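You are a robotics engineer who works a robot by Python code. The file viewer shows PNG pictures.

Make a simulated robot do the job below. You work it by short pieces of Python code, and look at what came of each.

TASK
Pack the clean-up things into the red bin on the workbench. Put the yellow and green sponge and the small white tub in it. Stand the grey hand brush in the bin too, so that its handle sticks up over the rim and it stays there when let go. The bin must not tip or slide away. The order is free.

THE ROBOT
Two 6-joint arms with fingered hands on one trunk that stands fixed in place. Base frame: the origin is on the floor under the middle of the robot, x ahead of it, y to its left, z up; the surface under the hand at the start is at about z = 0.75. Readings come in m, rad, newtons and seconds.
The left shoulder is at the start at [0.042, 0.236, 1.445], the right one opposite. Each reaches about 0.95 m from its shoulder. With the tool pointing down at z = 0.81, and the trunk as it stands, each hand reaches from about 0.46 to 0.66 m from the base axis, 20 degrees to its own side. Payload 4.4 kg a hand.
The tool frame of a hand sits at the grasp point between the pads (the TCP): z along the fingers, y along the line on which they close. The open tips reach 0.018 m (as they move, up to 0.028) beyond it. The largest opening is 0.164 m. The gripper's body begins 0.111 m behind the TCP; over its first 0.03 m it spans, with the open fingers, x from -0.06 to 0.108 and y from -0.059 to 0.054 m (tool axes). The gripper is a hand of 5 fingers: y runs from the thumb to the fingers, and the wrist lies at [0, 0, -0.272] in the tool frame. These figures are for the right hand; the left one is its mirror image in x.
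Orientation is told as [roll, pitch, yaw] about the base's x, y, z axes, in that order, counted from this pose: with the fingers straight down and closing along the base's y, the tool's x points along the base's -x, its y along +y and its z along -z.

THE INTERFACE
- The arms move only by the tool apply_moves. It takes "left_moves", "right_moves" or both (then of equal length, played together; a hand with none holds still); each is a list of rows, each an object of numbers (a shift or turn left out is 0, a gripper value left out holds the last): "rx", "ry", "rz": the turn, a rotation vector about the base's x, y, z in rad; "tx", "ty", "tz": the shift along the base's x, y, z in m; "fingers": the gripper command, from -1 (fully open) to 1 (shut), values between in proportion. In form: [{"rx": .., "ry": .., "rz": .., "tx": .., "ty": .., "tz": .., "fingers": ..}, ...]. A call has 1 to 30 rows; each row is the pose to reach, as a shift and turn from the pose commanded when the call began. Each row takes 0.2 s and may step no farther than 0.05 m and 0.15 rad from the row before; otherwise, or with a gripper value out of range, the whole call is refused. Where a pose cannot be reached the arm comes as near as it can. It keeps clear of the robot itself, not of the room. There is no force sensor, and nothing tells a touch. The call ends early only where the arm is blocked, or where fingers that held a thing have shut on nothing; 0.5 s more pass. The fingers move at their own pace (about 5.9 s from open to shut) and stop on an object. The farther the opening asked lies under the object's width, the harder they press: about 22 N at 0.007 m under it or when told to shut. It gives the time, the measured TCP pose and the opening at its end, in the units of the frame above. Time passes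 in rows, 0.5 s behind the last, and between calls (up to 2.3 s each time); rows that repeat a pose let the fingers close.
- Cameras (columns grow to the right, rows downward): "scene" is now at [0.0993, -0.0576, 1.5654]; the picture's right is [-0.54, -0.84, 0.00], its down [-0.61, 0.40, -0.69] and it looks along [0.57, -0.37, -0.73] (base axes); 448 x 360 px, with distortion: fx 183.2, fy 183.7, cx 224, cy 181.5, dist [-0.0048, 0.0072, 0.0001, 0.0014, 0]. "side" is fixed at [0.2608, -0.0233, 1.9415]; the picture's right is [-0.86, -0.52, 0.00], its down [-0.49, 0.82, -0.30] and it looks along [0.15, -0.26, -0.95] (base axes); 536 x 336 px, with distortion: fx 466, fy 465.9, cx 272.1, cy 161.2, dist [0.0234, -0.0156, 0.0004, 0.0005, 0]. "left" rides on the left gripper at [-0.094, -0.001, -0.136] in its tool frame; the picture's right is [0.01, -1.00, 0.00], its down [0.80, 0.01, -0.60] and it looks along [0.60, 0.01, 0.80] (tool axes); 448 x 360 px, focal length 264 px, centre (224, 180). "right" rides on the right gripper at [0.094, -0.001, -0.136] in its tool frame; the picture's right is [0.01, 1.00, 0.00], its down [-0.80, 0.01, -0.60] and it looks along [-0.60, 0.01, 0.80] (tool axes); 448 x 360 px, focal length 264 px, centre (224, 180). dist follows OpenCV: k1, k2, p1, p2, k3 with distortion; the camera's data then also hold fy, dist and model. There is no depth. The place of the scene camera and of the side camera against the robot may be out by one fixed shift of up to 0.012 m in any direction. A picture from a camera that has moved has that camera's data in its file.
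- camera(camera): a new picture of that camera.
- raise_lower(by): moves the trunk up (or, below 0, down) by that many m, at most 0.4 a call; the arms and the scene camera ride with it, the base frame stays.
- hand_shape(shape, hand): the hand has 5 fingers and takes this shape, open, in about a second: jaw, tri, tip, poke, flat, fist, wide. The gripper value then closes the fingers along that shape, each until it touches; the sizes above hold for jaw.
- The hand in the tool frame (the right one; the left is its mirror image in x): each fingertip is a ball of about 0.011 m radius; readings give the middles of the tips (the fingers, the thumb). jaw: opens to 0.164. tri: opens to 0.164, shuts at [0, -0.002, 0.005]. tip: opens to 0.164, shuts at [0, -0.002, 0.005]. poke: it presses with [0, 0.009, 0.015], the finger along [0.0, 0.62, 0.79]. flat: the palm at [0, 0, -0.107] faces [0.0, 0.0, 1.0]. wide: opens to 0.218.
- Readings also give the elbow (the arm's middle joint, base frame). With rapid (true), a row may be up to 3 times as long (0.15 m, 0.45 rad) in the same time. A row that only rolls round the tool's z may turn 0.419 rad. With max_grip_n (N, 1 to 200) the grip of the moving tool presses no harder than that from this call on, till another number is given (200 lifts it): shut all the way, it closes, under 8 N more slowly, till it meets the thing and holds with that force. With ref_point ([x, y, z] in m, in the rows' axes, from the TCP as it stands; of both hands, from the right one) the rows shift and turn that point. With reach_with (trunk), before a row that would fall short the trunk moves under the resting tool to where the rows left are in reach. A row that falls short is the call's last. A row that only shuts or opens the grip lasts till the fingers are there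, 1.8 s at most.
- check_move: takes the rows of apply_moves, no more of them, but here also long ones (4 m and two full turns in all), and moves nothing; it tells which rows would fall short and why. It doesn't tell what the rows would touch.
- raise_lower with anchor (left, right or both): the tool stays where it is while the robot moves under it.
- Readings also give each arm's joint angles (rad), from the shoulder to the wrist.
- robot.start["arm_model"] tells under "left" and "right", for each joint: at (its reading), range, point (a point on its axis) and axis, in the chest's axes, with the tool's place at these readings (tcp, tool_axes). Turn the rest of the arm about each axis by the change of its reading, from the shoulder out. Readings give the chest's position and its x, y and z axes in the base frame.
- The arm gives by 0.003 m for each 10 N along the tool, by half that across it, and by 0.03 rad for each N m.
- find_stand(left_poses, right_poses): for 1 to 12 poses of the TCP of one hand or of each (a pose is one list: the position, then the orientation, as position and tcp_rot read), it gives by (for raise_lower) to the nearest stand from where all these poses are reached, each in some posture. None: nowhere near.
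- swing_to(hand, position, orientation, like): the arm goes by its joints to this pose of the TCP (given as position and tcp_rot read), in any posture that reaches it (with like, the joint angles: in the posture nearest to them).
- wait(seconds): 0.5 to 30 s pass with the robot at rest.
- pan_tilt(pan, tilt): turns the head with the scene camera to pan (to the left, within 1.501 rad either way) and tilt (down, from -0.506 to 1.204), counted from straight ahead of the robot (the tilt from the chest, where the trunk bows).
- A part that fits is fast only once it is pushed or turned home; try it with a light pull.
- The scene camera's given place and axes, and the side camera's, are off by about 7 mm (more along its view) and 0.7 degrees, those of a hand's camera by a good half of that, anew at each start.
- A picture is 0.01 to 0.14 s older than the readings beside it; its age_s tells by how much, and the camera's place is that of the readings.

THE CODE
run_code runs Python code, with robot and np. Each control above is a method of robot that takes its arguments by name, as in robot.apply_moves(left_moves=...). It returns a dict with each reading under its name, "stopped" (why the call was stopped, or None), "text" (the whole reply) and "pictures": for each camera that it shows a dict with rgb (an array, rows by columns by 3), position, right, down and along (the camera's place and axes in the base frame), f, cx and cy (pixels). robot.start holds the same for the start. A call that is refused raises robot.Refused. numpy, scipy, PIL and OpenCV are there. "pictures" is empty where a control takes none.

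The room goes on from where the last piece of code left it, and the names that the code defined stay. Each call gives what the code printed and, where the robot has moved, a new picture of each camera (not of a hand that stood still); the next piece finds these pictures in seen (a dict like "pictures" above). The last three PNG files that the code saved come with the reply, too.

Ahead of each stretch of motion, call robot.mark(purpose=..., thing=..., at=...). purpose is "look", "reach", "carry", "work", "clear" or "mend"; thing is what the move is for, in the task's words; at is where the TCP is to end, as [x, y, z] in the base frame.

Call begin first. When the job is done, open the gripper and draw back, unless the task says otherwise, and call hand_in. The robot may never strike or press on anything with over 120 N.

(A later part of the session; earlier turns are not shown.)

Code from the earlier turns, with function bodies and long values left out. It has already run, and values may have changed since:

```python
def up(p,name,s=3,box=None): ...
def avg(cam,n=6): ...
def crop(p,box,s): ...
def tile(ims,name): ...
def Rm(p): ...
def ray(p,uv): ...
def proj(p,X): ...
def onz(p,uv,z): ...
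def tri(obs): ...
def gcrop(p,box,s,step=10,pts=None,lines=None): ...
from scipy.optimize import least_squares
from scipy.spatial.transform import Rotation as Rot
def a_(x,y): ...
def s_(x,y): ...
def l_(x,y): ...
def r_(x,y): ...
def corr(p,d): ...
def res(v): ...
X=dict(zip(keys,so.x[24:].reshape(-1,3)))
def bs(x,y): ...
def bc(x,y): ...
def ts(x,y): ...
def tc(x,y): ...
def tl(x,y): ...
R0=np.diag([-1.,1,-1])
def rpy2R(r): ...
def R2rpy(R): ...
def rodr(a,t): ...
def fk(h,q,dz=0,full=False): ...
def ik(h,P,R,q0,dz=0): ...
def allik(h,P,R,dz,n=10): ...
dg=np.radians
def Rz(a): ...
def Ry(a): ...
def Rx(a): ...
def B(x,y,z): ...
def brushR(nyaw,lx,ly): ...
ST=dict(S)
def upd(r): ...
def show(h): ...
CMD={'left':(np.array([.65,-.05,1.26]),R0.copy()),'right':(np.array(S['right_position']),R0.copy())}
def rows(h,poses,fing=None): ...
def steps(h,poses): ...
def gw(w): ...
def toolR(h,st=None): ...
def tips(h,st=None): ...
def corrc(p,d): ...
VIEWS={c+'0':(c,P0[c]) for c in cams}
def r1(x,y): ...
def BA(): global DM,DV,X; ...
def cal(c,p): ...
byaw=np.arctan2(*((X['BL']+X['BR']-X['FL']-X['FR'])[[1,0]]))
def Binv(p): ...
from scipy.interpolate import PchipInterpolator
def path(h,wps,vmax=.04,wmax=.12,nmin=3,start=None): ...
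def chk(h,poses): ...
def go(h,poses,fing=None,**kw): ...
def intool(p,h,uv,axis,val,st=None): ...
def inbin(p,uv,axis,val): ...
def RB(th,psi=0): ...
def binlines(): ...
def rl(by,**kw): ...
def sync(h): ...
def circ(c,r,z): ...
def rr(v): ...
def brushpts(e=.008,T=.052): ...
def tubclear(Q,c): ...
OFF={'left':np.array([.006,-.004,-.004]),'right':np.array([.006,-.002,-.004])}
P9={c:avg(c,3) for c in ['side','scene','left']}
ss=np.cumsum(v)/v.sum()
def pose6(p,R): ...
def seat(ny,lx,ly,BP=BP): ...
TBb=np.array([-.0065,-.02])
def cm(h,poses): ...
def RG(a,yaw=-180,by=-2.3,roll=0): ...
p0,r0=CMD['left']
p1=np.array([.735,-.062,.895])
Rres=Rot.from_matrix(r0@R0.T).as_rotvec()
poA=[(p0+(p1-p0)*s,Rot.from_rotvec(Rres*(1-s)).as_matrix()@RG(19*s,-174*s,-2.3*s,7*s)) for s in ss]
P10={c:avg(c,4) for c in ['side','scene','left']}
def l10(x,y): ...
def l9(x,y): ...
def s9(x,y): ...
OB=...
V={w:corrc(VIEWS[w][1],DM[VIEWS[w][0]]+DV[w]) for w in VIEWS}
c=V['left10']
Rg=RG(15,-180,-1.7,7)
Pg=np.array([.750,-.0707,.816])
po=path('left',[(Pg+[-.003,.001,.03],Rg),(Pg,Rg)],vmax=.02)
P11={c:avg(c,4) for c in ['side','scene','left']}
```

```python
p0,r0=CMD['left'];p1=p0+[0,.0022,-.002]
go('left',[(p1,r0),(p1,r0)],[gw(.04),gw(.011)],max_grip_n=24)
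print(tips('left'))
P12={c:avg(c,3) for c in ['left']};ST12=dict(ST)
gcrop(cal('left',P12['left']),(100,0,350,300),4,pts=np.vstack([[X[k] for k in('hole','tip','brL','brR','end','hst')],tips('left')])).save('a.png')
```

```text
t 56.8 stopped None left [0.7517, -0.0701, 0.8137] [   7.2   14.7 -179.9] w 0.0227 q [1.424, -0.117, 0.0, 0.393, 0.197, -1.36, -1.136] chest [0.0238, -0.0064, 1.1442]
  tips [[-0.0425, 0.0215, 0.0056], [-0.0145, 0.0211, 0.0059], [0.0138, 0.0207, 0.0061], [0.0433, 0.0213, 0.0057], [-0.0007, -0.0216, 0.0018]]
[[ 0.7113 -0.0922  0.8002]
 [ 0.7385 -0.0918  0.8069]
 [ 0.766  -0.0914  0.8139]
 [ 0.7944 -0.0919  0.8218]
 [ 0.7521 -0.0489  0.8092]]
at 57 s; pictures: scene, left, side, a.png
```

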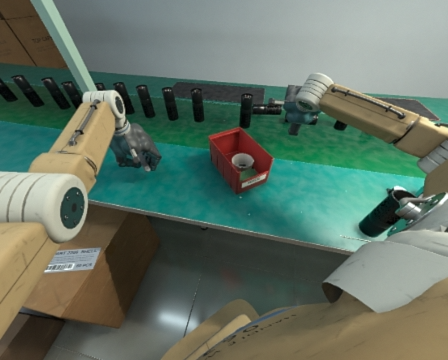

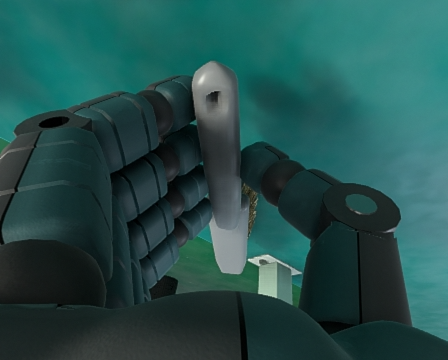

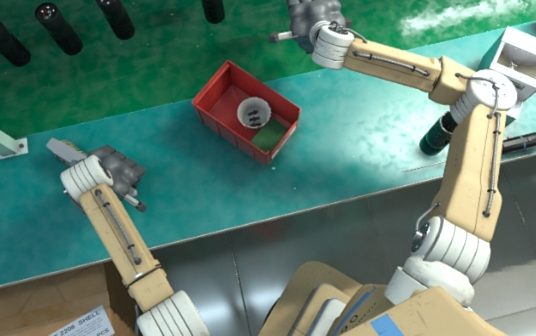

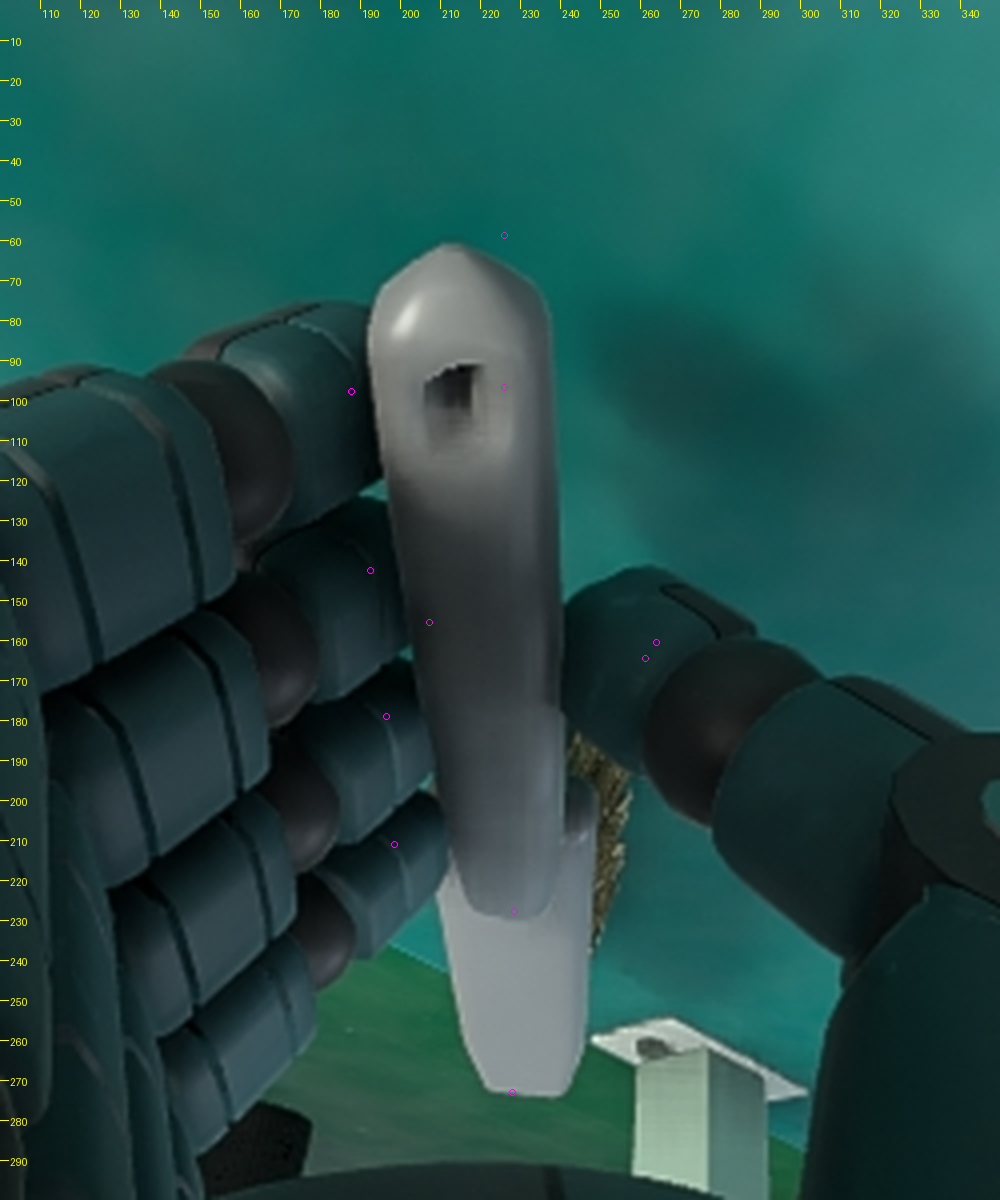

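```python
def brushpts(e=.002,T=.059):
    pts=[]
    for s in np.arange(0,.160,.002):
        for sg in(-1,1):
            w=min(.017,.0125+s*.11)
            pts+=[(-s,sg*w,0),(-s,sg*w,-.016)]
            if s>=e and s<=.155: pts+=[(-s,sg*(.014+(min(.027,.023+s*.1)-.014)*k),-.016-(T-.016)*k) for k in(0,.25,.5,.75,1)]
    return np.array(pts)
BP=brushpts()
def seat(ny,lx,ly):
    Rb=Rz(-byaw)@brushR(ny,lx,ly);Q=BP@Rb.T;z=.752-Q[:,2].min();Q=Q+[0,0,z];L=Q[Q[:,2]<.873][:,1]
    y=.072-L.max();x=.103-Q[(Q[:,2]<.871)&(Q[:,2]>.86)][:,0].max()
    return np.array([x,y,z]),Q+[x,y,0]
Pm,Rm_=toolR('left',ST12)
Eb=Rm_.T@(np.array([.9625,-.0722,.809])-Pm);Gb=Rm_.T@Rz(.007)
print(Eb,Gb)
def tool_for(E,Rb): R=Rb@Gb.T;return E-R@Eb,R
def brush_at(p,R): return p+(Eb+BP@Gb.T)@R.T
for ny in(88,91,94,97):
    f,Q=seat(ny,3,23);P,R=tool_for(B(*f),brushR(ny,3,23))
    print(ny,f,round(tubclear(Q,TBb),4),'wrist',P-.272*R[:,2],*[ik('left',P+[0,0,u]-OFF['left'],R,[1.02,-0.2,0,0.75,1.4,-1.1,0.3])[0].round(2) for u in(0,.14)])
```

```text
[ 0.2027 -0.0049  0.0578] [[ 0.9674 -0.0052  0.2532]
 [-0.0372 -0.9919  0.1216]
 [ 0.2505 -0.127  -0.9597]]
88 [0.0721 0.0207 0.7525] 0.0086 wrist [ 0.6449 -0.0275  0.9063] [ 1.27 -0.17  0.    0.18  1.96 -1.19 -0.31] [ 1.15 -0.17  0.    0.82  1.66 -1.09  0.28]
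91 [0.0687 0.021  0.7527] 0.0086 wrist [ 0.6265 -0.0274  0.9082] [ 1.05 -0.21  0.    0.59  1.76 -1.08 -0.07] [ 1.08 -0.2   0.    0.96  1.56 -1.04  0.39]
94 [0.0654 0.0193 0.753 ] 0.0093 wrist [ 0.608  -0.0301  0.9104] [ 0.95 -0.24  0.    0.76  1.65 -1.02  0.05] [ 1.02 -0.23  0.    1.07  1.45 -1.01  0.49]
97 [0.0623 0.0184 0.7533] 0.0098 wrist [ 0.59   -0.0329  0.9128] [ 0.87 -0.27  0.    0.89  1.54 -0.97  0.15] [ 0.97 -0.27  0.    1.16  1.34 -0.98  0.58]
at 57 s; pictures: none, as the robot has not moved
```

```python
from scipy.spatial.transform import Slerp
sync('left');p0,r0=CMD['left']
f,Q=seat(89,3,22);Pf,Rf=tool_for(B(*f),brushR(89,3,22));Ph=Pf+[0,0,.15]
W0=p0-.272*r0[:,2];W1=Ph-.272*Rf[:,2]
sl=Slerp([0,1],Rot.from_matrix([r0,Rf]))
def carry(u):
    s=float(PchipInterpolator([0,.12,.25,1],[0,0,.08,1])(u))
    R=sl(min(1,max(0,s))).as_matrix()
    W=PchipInterpolator([0,.2,.5,.8,1],np.array([W0,W0+[-.01,.008,.085],[.645,-.005,1.20],[.638,-.015,1.15],W1]))(u)
    return W+.272*R[:,2],R
q=ST['left_joint angles']
for u in np.linspace(0,1,16):
    p,R=carry(u);q,e=ik('left',p-OFF['left'],R,q);b=brush_at(p,R)
    print(round(u,2),q.round(2),round(e,4),'end',p+R@Eb,'low',round(b[:,2].min(),3),'bin y',round(Binv(b)[:,1].min(),3))
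```

```text
0.0 [ 1.46 -0.11  0.    0.33  0.21 -1.34 -1.14] 0.0 end [ 0.9625 -0.0722  0.809 ] low 0.75 bin y 0.317
0.07 [ 1.43 -0.1   0.    0.49  0.2  -1.47 -1.13] 0.0 end [ 0.9599 -0.0701  0.8439] low 0.785 bin y 0.319
0.13 [ 1.43 -0.09  0.    0.58  0.21 -1.56 -1.12] 0.0 end [ 0.956  -0.0676  0.8732] low 0.814 bin y 0.321
0.2 [ 1.42 -0.08  0.    0.65  0.27 -1.65 -1.05] 0.0 end [ 0.9371 -0.0686  0.8793] low 0.819 bin y 0.309
0.27 [ 1.4  -0.08  0.    0.73  0.36 -1.75 -0.95] 0.0 end [ 0.9093 -0.0719  0.8749] low 0.815 bin y 0.293
0.33 [ 1.38 -0.07  0.    0.82  0.46 -1.83 -0.83] 0.0 end [ 0.8785 -0.076   0.8712] low 0.811 bin y 0.276
0.4 [ 1.35 -0.07  0.    0.9   0.57 -1.89 -0.69] 0.0 end [ 0.8448 -0.084   0.8665] low 0.808 bin y 0.256
0.47 [ 1.34 -0.07  0.    0.95  0.7  -1.92 -0.54] 0.0 end [ 0.8103 -0.0984  0.8609] low 0.805 bin y 0.231
0.53 [ 1.33 -0.07  0.    0.97  0.83 -1.91 -0.38] 0.0 end [ 0.7767 -0.121   0.8544] low 0.803 bin y 0.201
0.6 [ 1.31 -0.08  0.    0.98  0.95 -1.86 -0.23] 0.0 end [ 0.7429 -0.15    0.8475] low 0.802 bin y 0.167
0.67 [ 1.29 -0.09  0.    0.99  1.06 -1.78 -0.09] 0.0 end [ 0.7098 -0.1842  0.843 ] low 0.806 bin y 0.132
0.73 [ 1.26 -0.11  0.    0.99  1.17 -1.68  0.04] 0.0 end [ 0.6795 -0.2225  0.844 ] low 0.817 bin y 0.099
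0.8 [ 1.24 -0.12  0.    0.99  1.27 -1.56  0.16] 0.0 end [ 0.6544 -0.2631  0.8533] low 0.838 bin y 0.069
0.87 [ 1.21 -0.13  0.    0.97  1.37 -1.41  0.26] 0.0 end [ 0.6366 -0.3045  0.8673] low 0.865 bin y 0.036
0.93 [ 1.18 -0.15  0.    0.94  1.47 -1.25  0.33] 0.0 end [ 0.6286 -0.3444  0.8831] low 0.882 bin y -0.002
1.0 [ 1.15 -0.17  0.    0.89  1.6  -1.08  0.36] 0.0 end [ 0.6333 -0.3795  0.9026] low 0.902 bin y -0.031
at 57 s; pictures: none, as the robot has not moved
```

```python
z0,z1=r0[:,2],Rf[:,2];axs=np.cross(z0,z1);ang=np.arctan2(np.linalg.norm(axs),z0@z1);axs/=np.linalg.norm(axs)
tw=Rot.from_matrix((rodr(axs,ang)@r0).T@Rf).as_rotvec();print(np.degrees(ang),np.degrees(tw))
def carry(u):
    s1=float(PchipInterpolator([0,.08,.2,.55,.85,1],[0,0,.08,.58,.96,1])(u))
    s2=float(PchipInterpolator([0,.08,.2,.55,1],[0,0,.02,.25,1])(u))
    R=rodr(axs,ang*s1)@r0@Rz(tw[2]*s2)
    W=PchipInterpolator([0,.2,.5,.8,1],np.array([W0,W0+[-.012,.008,.085],[.648,-.008,1.175],[.642,-.018,1.12],W1]))(u)
    return W+.272*R[:,2],R
q=ST['left_joint angles']
for u in np.linspace(0,1,16):
    p,R=carry(u);q,e=ik('left',p-OFF['left'],R,q);b=brush_at(p,R)
    print(round(u,2),q.round(2),round(e,4),'end',p+R@Eb,'low',round(b[:,2].min(),3),'bin y',round(Binv(b)[:,1].min(),3))
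po1=[carry(u) for u in(.015,.05,.095,.14,.175,.2)]
print(cm('left',[carry(u) for u in np.linspace(0,1,25)[1:]]))
```

```text
89.14709744817863 [  -0.       -0.     -110.8911]
0.0 [ 1.46 -0.11  0.    0.33  0.21 -1.34 -1.14] 0.0 end [ 0.9625 -0.0722  0.809 ] low 0.75 bin y 0.317
0.07 [ 1.42 -0.1   0.    0.51  0.2  -1.49 -1.13] 0.0 end [ 0.9588 -0.07    0.8466] low 0.788 bin y 0.319
0.13 [ 1.42 -0.09  0.    0.6   0.24 -1.56 -1.11] 0.0 end [ 0.955  -0.0765  0.8793] low 0.819 bin y 0.31
0.2 [ 1.41 -0.09  0.    0.67  0.31 -1.58 -1.07] 0.0 end [ 0.9509 -0.0967  0.9009] low 0.839 bin y 0.283
0.27 [ 1.39 -0.08  0.    0.74  0.4  -1.57 -1.02] 0.0 end [ 0.9449 -0.1186  0.9145] low 0.851 bin y 0.253
0.33 [ 1.35 -0.08  0.    0.82  0.52 -1.54 -0.94] 0.0 end [ 0.9365 -0.1445  0.9308] low 0.867 bin y 0.216
0.4 [ 1.33 -0.08  0.    0.88  0.65 -1.49 -0.84] 0.0 end [ 0.9259 -0.1723  0.949 ] low 0.887 bin y 0.177
0.47 [ 1.31 -0.08  0.    0.93  0.79 -1.43 -0.74] 0.0 end [ 0.9137 -0.2005  0.967 ] low 0.909 bin y 0.142
0.53 [ 1.3  -0.08  0.    0.95  0.92 -1.35 -0.65] 0.0 end [ 0.9008 -0.2278  0.9809] low 0.929 bin y 0.112
0.6 [ 1.28 -0.09  0.    0.95  1.05 -1.28 -0.56] 0.0 end [ 0.8849 -0.2545  0.9853] low 0.942 bin y 0.087
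0.67 [ 1.26 -0.11  0.    0.96  1.19 -1.2  -0.47] 0.0 end [ 0.8622 -0.2851  0.9853] low 0.953 bin y 0.066
0.73 [ 1.23 -0.12  0.    0.95  1.34 -1.14 -0.36] 0.0 end [ 0.8312 -0.3156  0.9803] low 0.961 bin y 0.044
0.8 [ 1.21 -0.13  0.    0.94  1.46 -1.1  -0.23] 0.0 end [ 0.7918 -0.3414  0.969 ] low 0.961 bin y 0.017
0.87 [ 1.19 -0.15  0.    0.93  1.53 -1.08 -0.06] 0.0 end [ 0.7456 -0.3586  0.9459] low 0.94 bin y -0.003
0.93 [ 1.17 -0.16  0.    0.92  1.57 -1.08  0.14] 0.0 end [ 0.6918 -0.3715  0.9217] low 0.919 bin y -0.019
1.0 [ 1.15 -0.17  0.    0.89  1.6  -1.08  0.36] 0.0 end [ 0.6333 -0.3795  0.9026] low 0.902 bin y -0.031
every row is in reach
at 57 s; pictures: scene, side
```

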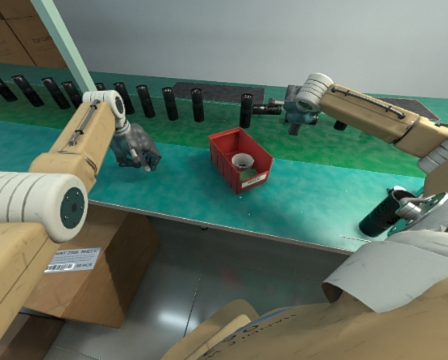

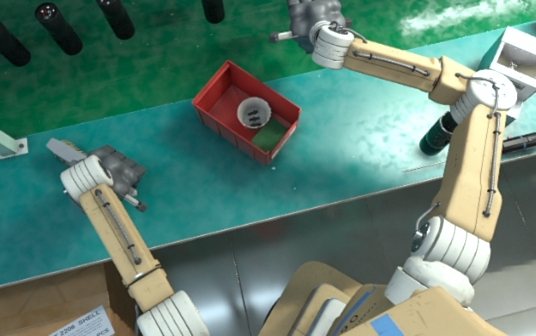

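```python
robot.mark(purpose='carry',thing='grey hand brush',at=Pf.tolist())
print(steps('left',po1));go('left',po1)
P13={c:avg(c,3) for c in ['left','scene','side']};ST13=dict(ST)
def held(st=None):
    p,R=toolR('left',st);Rb=R@Gb;E=p+R@Eb
    return E+np.array([[0,0,0],[-.2815,0,.0087],[-.266,0,.012],[-.154,.027,-.057],[-.154,-.027,-.057],[-.002,.023,-.059],[-.002,-.023,-.059]])@Rb.T
tile([gcrop(cal('left',P12['left']),(150,40,300,300),4,pts=held(ST12)),gcrop(cal('left',P13['left']),(150,40,300,300),4,pts=held())],'a.png')
```

```text
(np.float64(0.023820983614910918), 0.049614958478523714)
t 58.3 stopped None left [0.7371, -0.0929, 0.9037] [  14.7   14.5 -177.8] w 0.0227 q [1.375, -0.093, 0.0, 0.744, 0.298, -1.607, -1.065] chest [0.0237, -0.0064, 1.1442]
  tips [[-0.0425, 0.0215, 0.0056], [-0.0145, 0.0211, 0.0059], [0.0138, 0.0207, 0.0061], [0.0433, 0.0213, 0.0057], [-0.0007, -0.0216, 0.0018]]
at 58 s; pictures: scene, left, side, a.png
```

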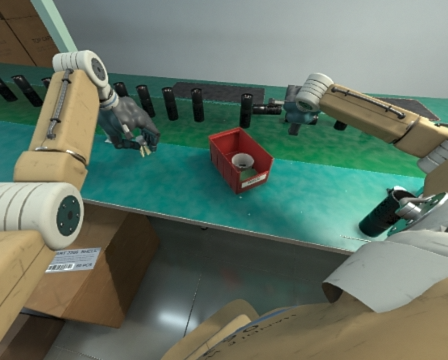

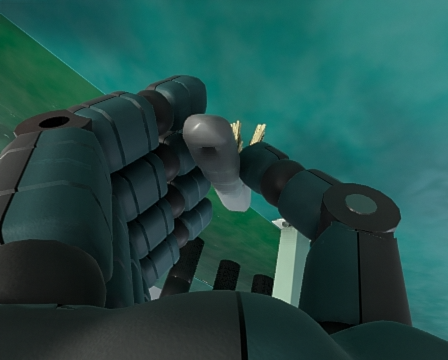

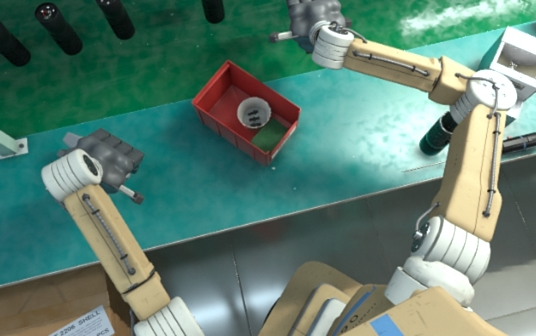

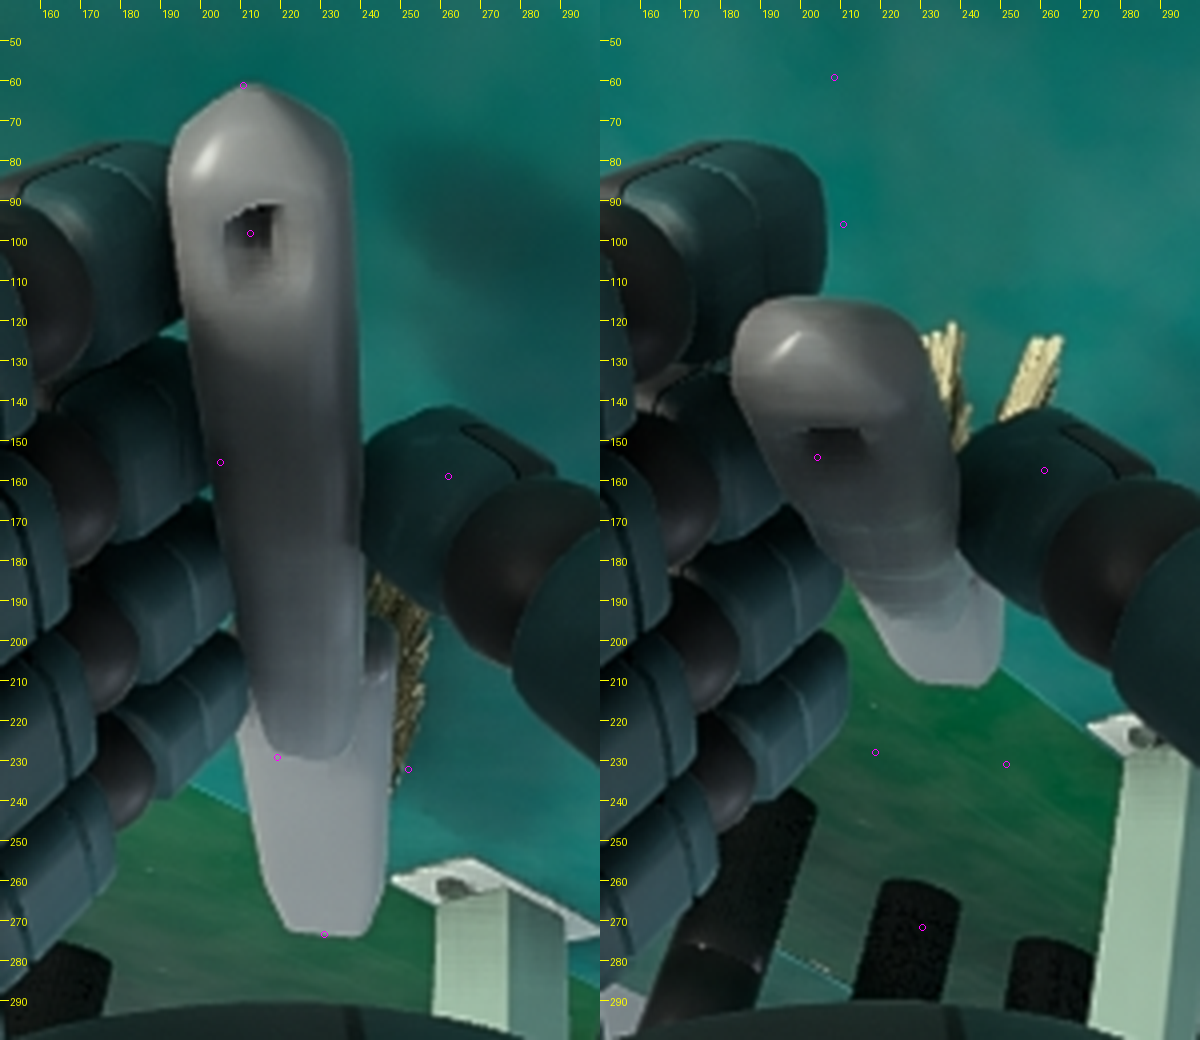

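```python
MP=dict(end=[0,0,0],tip=[-.2815,0,.0087],hole=[-.266,0,.012],brL=[-.154,.027,-.056],brR=[-.154,-.027,-.056],hst=[-.134,0,.007],eL=[-.001,.0125,-.001],eR=[-.001,-.0125,-.001],hedge=[-.2695,0,.0135])
grip_b=-Gb.T@Eb+Gb.T@np.array([0,0,.004])
def fitb(obs,st,E0,G0,sg=.003):
    p,R=toolR('left',st)
    def f(v):
        G=Rot.from_rotvec(v[3:]).as_matrix()@G0;E=np.array([0,0,.004])+v[:3]-G@grip_b
        r=list(v[:3]/np.array([sg,.0015,sg]))+list(v[3:]/.3)
        for c,k,uv,s in obs: r+=list((proj(c,p+R@(E+G@np.array(MP[k])))[0]-uv)/s)
        return r
    s=least_squares(f,np.zeros(6));v=s.x;G=Rot.from_rotvec(v[3:]).as_matrix()@G0
    print('shift',v[:3],'turn',np.degrees(v[3:]),'res',np.round(s.fun[6:],1));return np.array([0,0,.004])+v[:3]-G@grip_b,G
c=cal('left',P13['left'])
def l13(x,y): return (150+(x-600)/4,40+y/4)
E1,G1=fitb([(c,'end',l13(950,686),1),(c,'hedge',l13(837,428),2),(c,'brL',l13(1064,337),1),(c,'hst',l13(925,615),2),(c,'eL',l13(990,684),1.5),(c,'eR',l13(908,681),1.5)],ST13,Eb,Gb)
p,R=toolR('left');Wb=p+(E1+BP@G1.T)@R.T;print('lowest',Wb[Wb[:,2].argmin()],'end',p+R@E1,'axes',(R@G1).T)
def wire(E,G,st=None):
    p,R=toolR('left',st)
    L=[[[0,.0125,0],[-.04,.017,0],[-.16,.017,0],[-.16,-.017,0],[-.04,-.017,0],[0,-.0125,0],[0,.0125,0]],[[-.002,.023,-.059],[-.154,.027,-.059],[-.154,-.027,-.059],[-.002,-.023,-.059],[-.002,.023,-.059]],[[-.134,0,.007],[-.266,0,.012],[-.2815,0,.0087]]]
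    return [p+(E+np.array(l)@G.T)@R.T for l in L]
tile([gcrop(cal('scene',P13['scene']),(95,95,175,175),10,lines=wire(E1,G1)),gcrop(cal('side',P13['side']),(40,115,150,210),8,lines=wire(E1,G1))],'a.png')
tile([gcrop(cal('scene',P13['scene']),(95,95,175,175),10),gcrop(c,(150,90,320,250),5,lines=wire(E1,G1))],'b.png')
print(robot.camera(camera='left')['text'])
```

```text
shift [ 0.0003 -0.002  -0.0019] turn [ -0.5075 -22.9108  -2.8636] res [-0.1 -0.6 -0.3 -0.7 -0.5  0.6 -0.2  1.4 -0.7 -0.1  1.1 -0.6]
lowest [ 0.9054 -0.0881  0.7631] end [ 0.9306 -0.1038  0.8191] axes [[ 0.9197 -0.0439 -0.3901]
 [-0.0087  0.9912 -0.1321]
 [ 0.3924  0.1249  0.9113]]
taken
at 58 s; pictures: a.png, b.png
```

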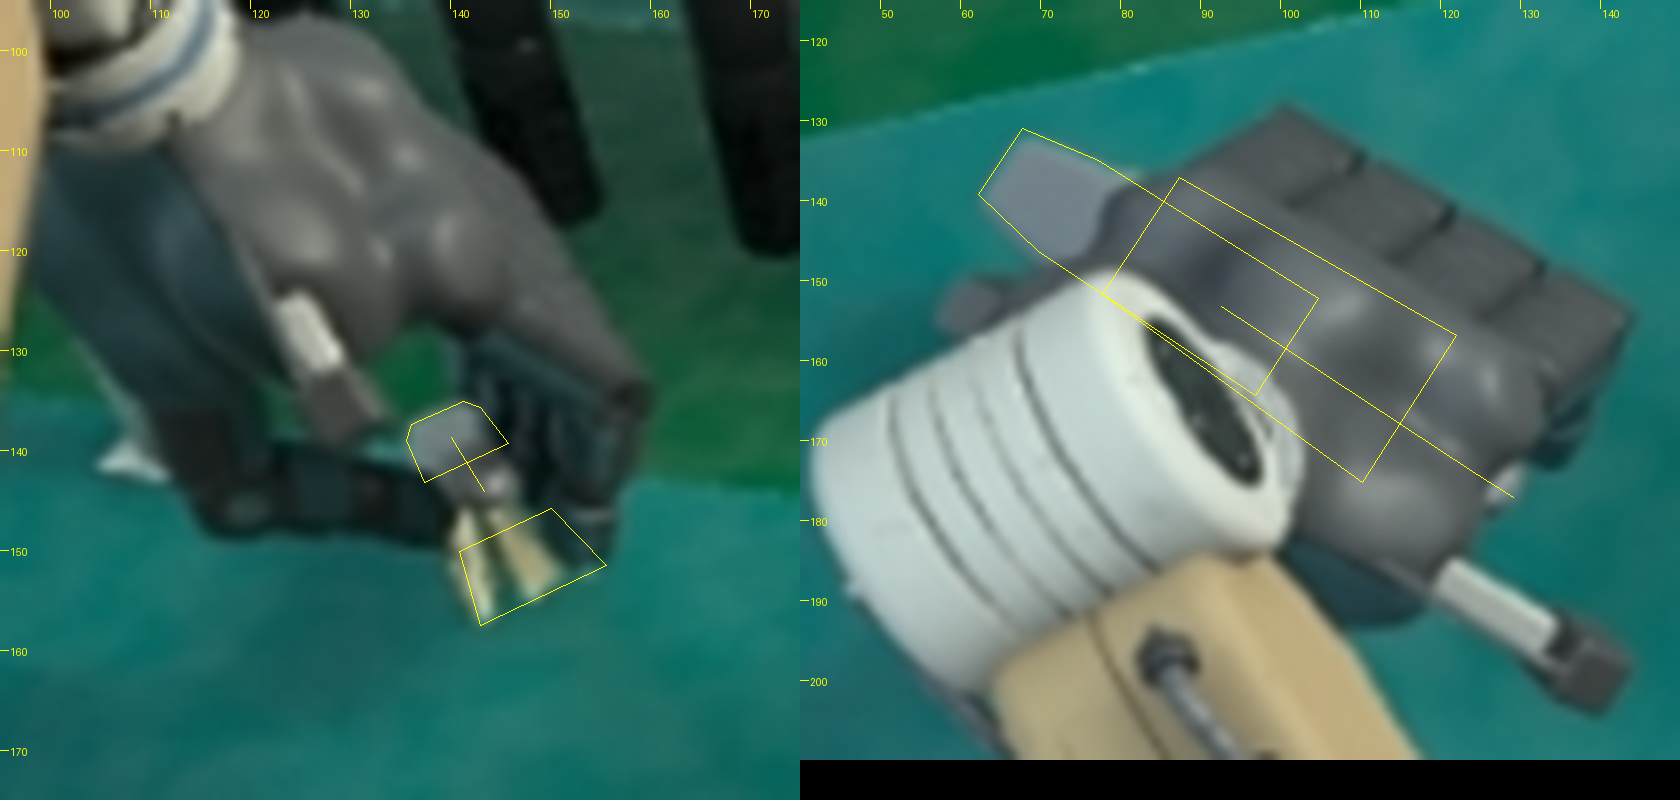

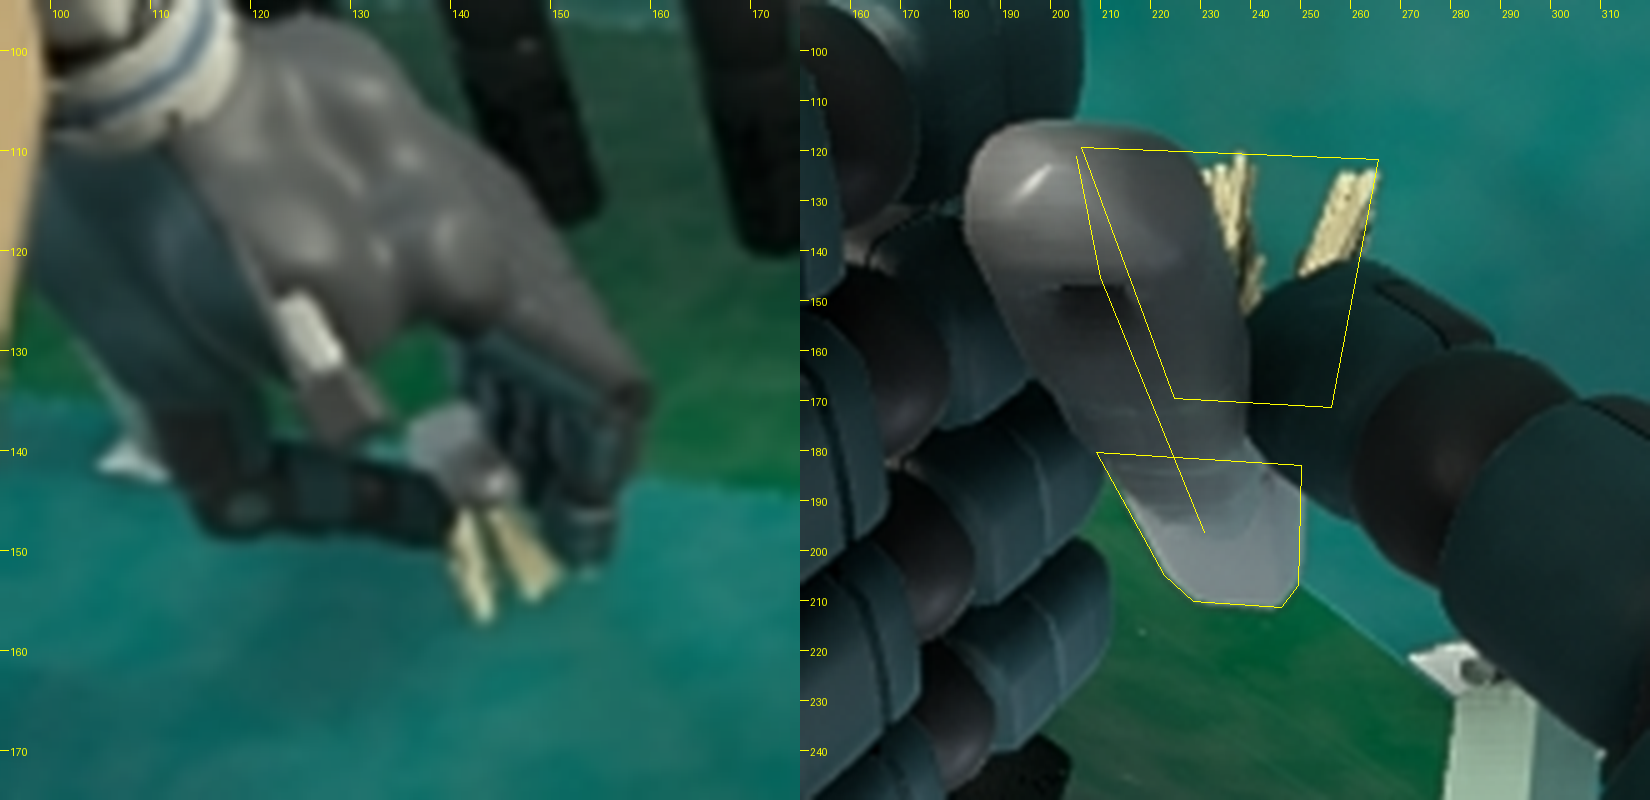

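```python
Eb0,Gb0=Eb.copy(),Gb.copy();Eb,Gb=E1,G1
BP=brushpts(e=0)
for ny in(86,89,92,95,98):
    f,Q=seat(ny,3,22);P,R=tool_for(B(*f),brushR(ny,3,22))
    print(ny,f,round(tubclear(Q,TBb),4),'wrist',P-.272*R[:,2],*[np.r_[ik('left',P+[0,0,u]-OFF['left'],R,[1.02,-0.2,0,0.75,1.4,-1.1,0.3])].round(3)[[0,1,3,5,7]] for u in(0,.07,.15)])
COM=np.array([-.105,0,-.022])-grip_b
def mom(R):
    Rb=R@Gb;m=np.cross(Rb@COM,[0,0,-1]);return np.array([m@R[:,1],m@Rb[:,2]])/.107
sync('left');p0,r0=CMD['left']
f,Q=seat(89,3,22);Pf,Rf=tool_for(B(*f),brushR(89,3,22))
sl=Slerp([0,1],Rot.from_matrix([r0,Rf]))
for s in np.linspace(0,1,11):
    R=sl(s).as_matrix();b=brush_at(.272*R[:,2],R);print(round(s,1),mom(R),R[:,2],b[:,2].min(),b[:,1].min())
```

```text
86 [0.0743 0.0229 0.7523] 0.0084 wrist [ 0.6627 -0.0384  1.0206] [ 1.27  -0.158  0.53  -1.194  0.   ] [ 1.306 -0.139  0.674 -1.24   0.   ] [ 1.413 -0.103  0.714 -1.274  0.   ]
89 [0.0709 0.0237 0.7526] 0.0086 wrist [ 0.6471 -0.0375  1.022 ] [ 1.172 -0.18   0.716 -1.184  0.   ] [ 1.232 -0.16   0.822 -1.231  0.   ] [ 1.347 -0.122  0.852 -1.265  0.   ]
92 [0.0677 0.0228 0.7528] 0.0086 wrist [ 0.6315 -0.039   1.0236] [ 1.103 -0.206  0.845 -1.173  0.   ] [ 1.175 -0.185  0.934 -1.222  0.   ] [ 1.298 -0.144  0.96  -1.257  0.   ]
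95 [0.0644 0.0219 0.7531] 0.0088 wrist [ 0.6161 -0.041   1.0255] [ 1.046 -0.234  0.951 -1.164  0.   ] [ 1.127 -0.212  1.029 -1.216  0.   ] [ 1.257 -0.169  1.051 -1.254  0.   ]
98 [0.0613 0.021  0.7533] 0.0099 wrist [ 0.6011 -0.0437  1.0277] [ 0.997 -0.264  1.039 -1.158  0.   ] [ 1.086 -0.241  1.111 -1.214  0.   ] [ 1.222 -0.195  1.13  -1.255  0.   ]
0.0 [-0.7945  0.1405] [ 0.2515 -0.2439 -0.9366] -0.396115547352621 -0.10960785043925417
0.1 [-0.6871  0.2307] [ 0.157  -0.3161 -0.9356] -0.41763730098361435 -0.12891595235356867
0.2 [-0.5584  0.3   ] [ 0.0721 -0.3969 -0.915 ] -0.4308378479167112 -0.15598598207971745
0.3 [-0.4136  0.3458] [ 0.0002 -0.483  -0.8756] -0.435204130904844 -0.18475850635968014
0.4 [-0.258   0.3662] [-0.0561 -0.5711 -0.8189] -0.43056644840904146 -0.21411524182435987
0.5 [-0.098   0.3606] [-0.0944 -0.6579 -0.7472] -0.4171050502800201 -0.24291519894076674
0.6 [0.0605 0.329 ] [-0.1133 -0.7399 -0.6631] -0.3953431321020814 -0.2740513087899873
0.7 [0.2111 0.2728] [-0.1121 -0.8139 -0.57  ] -0.36612650048368434 -0.3080483425648617
0.8 [0.3481 0.1941] [-0.0908 -0.8771 -0.4716] -0.33643148349695023 -0.34143609414276155
0.9 [0.4661 0.0959] [-0.0503 -0.9271 -0.3715] -0.304777603133997 -0.3720960896026624
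1.0 [ 0.5605 -0.0178] [ 0.0079 -0.9618 -0.2738] -0.26998596718519674 -0.3988366864356979
at 58 s; pictures: none, as the robot has not moved
```

```python
f,Q=seat(88,3,22);Pf,Rf=tool_for(B(*f),brushR(88,3,22));Ph=Pf+[0,0,.15]
sl=Slerp([0,1],Rot.from_matrix([r0,Rf]))
W0=p0-.272*r0[:,2];W1=Ph-.272*Rf[:,2];print(W0,W1)
def carry(u):
    R=sl(min(1,max(0,u))).as_matrix()
    R=Rx(-dg(5)*np.sin(np.pi*u))@Ry(-dg(6)*np.sin(np.pi*u))@R
    W=PchipInterpolator([0,.3,.65,1],np.array([W0,[.672,-.008,1.212],[.668,-.004,1.245],W1]))(u)
    return W+.272*R[:,2],R
q=ST['left_joint angles']
for u in np.linspace(0,1,16):
    p,R=carry(u);q,e=ik('left',p-OFF['left'],R,q);b=Binv(brush_at(p,R));near=b[b[:,1]<.095]
    print(round(u,2),q.round(2),round(e,4),mom(R).round(2),'low',round(b[:,2].min(),3),'bin y',round(b[:,1].min(),3),'low near bin',round(near[:,2].min(),3) if len(near) else None)
print(cm('left',[carry(u) for u in np.linspace(0,1,25)[1:]]+[(Pf+[0,0,.07],Rf),(Pf,Rf)]))
```

```text
[ 0.6687 -0.0266  1.1585] [ 0.6523 -0.0376  1.1715]
0.0 [ 1.39 -0.09  0.    0.71  0.31 -1.59 -1.07] 0.0 [-0.79  0.14] low 0.762 bin y 0.283 low near bin None
0.07 [ 1.41 -0.07  0.    0.71  0.4  -1.63 -0.96] 0.0 [-0.73  0.22] low 0.767 bin y 0.265 low near bin None
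0.13 [ 1.42 -0.06  0.    0.72  0.49 -1.65 -0.86] 0.0 [-0.66  0.29] low 0.774 bin y 0.247 low near bin None
0.2 [ 1.44 -0.05  0.    0.73  0.59 -1.66 -0.75] 0.0 [-0.58  0.36] low 0.782 bin y 0.227 low near bin None
0.27 [ 1.45 -0.04  0.    0.73  0.68 -1.66 -0.63] 0.0 [-0.48  0.41] low 0.792 bin y 0.206 low near bin None
0.33 [ 1.47 -0.03  0.    0.73  0.77 -1.66 -0.52] 0.0 [-0.38  0.45] low 0.803 bin y 0.185 low near bin None
0.4 [ 1.48 -0.02  0.    0.73  0.86 -1.65 -0.41] 0.0 [-0.27  0.47] low 0.817 bin y 0.165 low near bin None
0.47 [ 1.49 -0.02  0.    0.73  0.94 -1.63 -0.29] 0.0 [-0.15  0.48] low 0.834 bin y 0.146 low near bin None
0.53 [ 1.5  -0.01  0.    0.73  1.02 -1.62 -0.18] 0.0 [-0.04  0.47] low 0.853 bin y 0.125 low near bin None
0.6 [ 1.5  -0.01  0.    0.74  1.1  -1.59 -0.06] 0.0 [0.07 0.45] low 0.871 bin y 0.104 low near bin None
0.67 [ 1.5  -0.01  0.    0.75  1.16 -1.56  0.06] 0.0 [0.18 0.4 ] low 0.889 bin y 0.083 low near bin 0.906
0.73 [ 1.49 -0.02  0.    0.76  1.21 -1.52  0.17] 0.0 [0.28 0.34] low 0.903 bin y 0.061 low near bin 0.903
0.8 [ 1.46 -0.04  0.    0.78  1.25 -1.47  0.29] 0.0 [0.37 0.27] low 0.907 bin y 0.038 low near bin 0.909
0.87 [ 1.44 -0.06  0.    0.79  1.27 -1.41  0.39] 0.0 [0.45 0.18] low 0.908 bin y 0.014 low near bin 0.908
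0.93 [ 1.4  -0.09  0.    0.81  1.28 -1.34  0.5 ] 0.0 [0.51 0.09] low 0.907 bin y -0.009 low near bin 0.907
1.0 [ 1.37 -0.12  0.    0.81  1.28 -1.27  0.59] 0.0 [ 0.56 -0.01] low 0.902 bin y -0.032 low near bin 0.902
every row is in reach
at 58 s; pictures: scene, side
```

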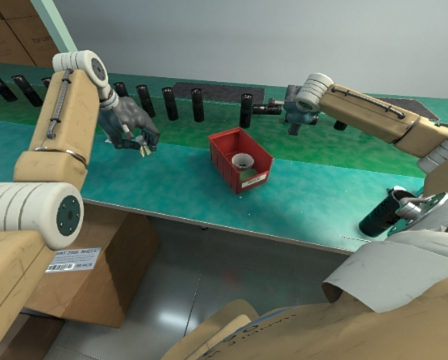

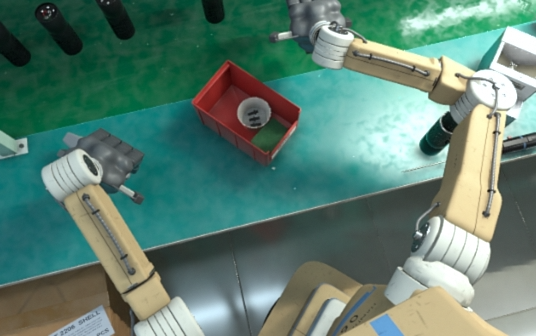

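```python
us=[.015,.05,.1,.155,.21,.265,.32,.375,.425,.47,.5,.515]
po=[carry(u) for u in us];print(steps('left',po));go('left',po,1.0,max_grip_n=200)
P14={c:avg(c,3) for c in ['left','scene','side']};ST14=dict(ST)
tile([gcrop(cal('scene',P14['scene']),(115,70,215,180),8,lines=wire(Eb,Gb)),gcrop(cal('left',P14['left']),(150,90,320,250),5,lines=wire(Eb,Gb))],'a.png')
```

```text
(np.float64(0.02270645208851887), 0.10661777294497661)
t 61.2 stopped None left [0.6638, -0.2048, 1.0536] [  38.7  -28.5 -151.3] w 0.0223 q [1.491, -0.019, 0.0, 0.752, 0.995, -1.623, -0.202] chest [0.0237, -0.0065, 1.1442]
  tips [[-0.0425, 0.0215, 0.0056], [-0.0145, 0.0211, 0.0059], [0.0138, 0.0207, 0.0061], [0.0433, 0.0213, 0.0057], [-0.0007, -0.0216, 0.0018]]
at 61 s; pictures: scene, left, side, a.png
```

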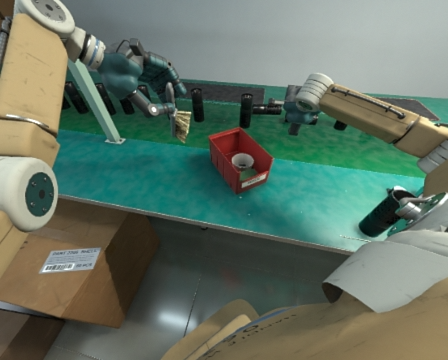

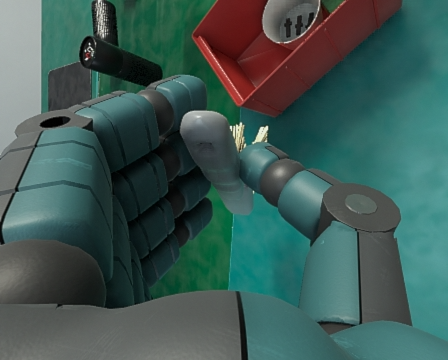

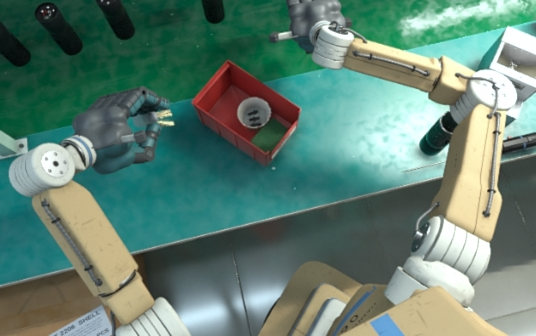

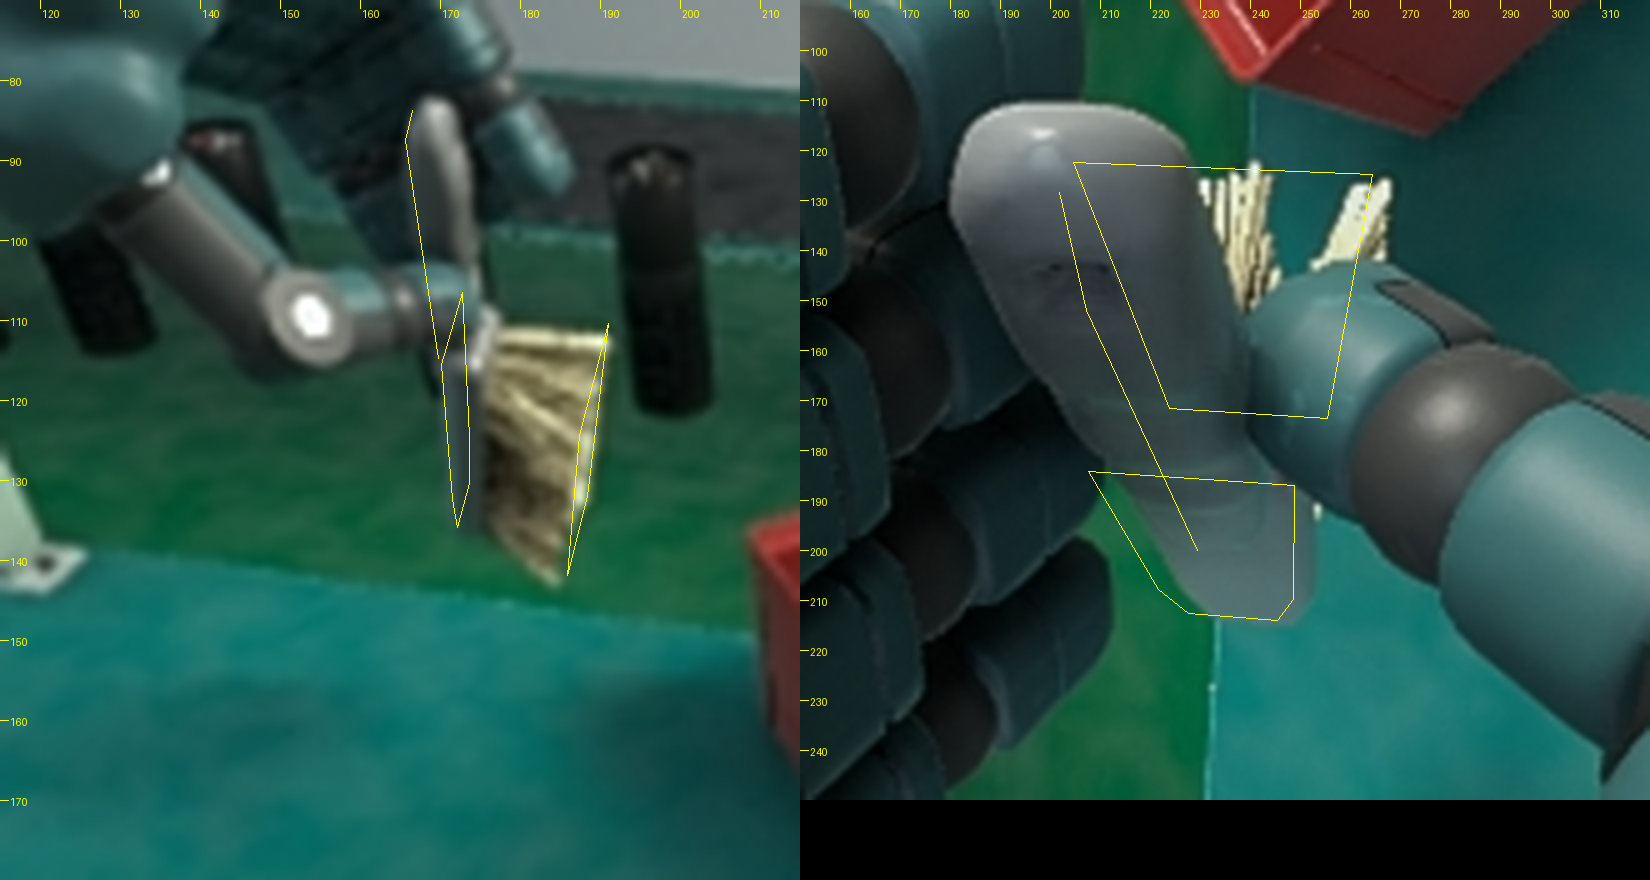

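```python
us=[.535,.575,.63,.685,.74,.795,.85,.9,.95,.985,1.]
po=[carry(u) for u in us];po=[(p+[0,0,.008*np.sin(np.pi*(u-.515)/.485)],r) for (p,r),u in zip(po,us)];print(steps('left',po));go('left',po)
P15={c:avg(c,4) for c in ['left','scene','side']};ST15=dict(ST)
tile([gcrop(cal('scene',P15['scene']),(160,60,280,200),7,lines=wire(Eb,Gb)+binlines()[:1]),gcrop(cal('side',P15['side']),(130,30,280,170),6,lines=wire(Eb,Gb))],'a.png')
gcrop(cal('left',P15['left']),(130,70,400,330),5,lines=wire(Eb,Gb)+binlines()[::3]).save('b.png')
```

```text
(np.float64(0.02069817135420398), 0.11313583846596902)
t 63.8 stopped None left [0.6515, -0.3017, 1.0994] [  0.3 -73.6 -90.2] w 0.0212 q [1.358, -0.12, 0.0, 0.841, 1.253, -1.267, 0.611] chest [0.0235, -0.0068, 1.1442]
  tips [[-0.0435, 0.0204, 0.0063], [-0.015, 0.0207, 0.0054], [0.0137, 0.0198, 0.0066], [0.0432, 0.02, 0.0061], [0.0003, -0.0222, 0.0023]]
at 64 s; pictures: scene, left, side, a.png, b.png
```

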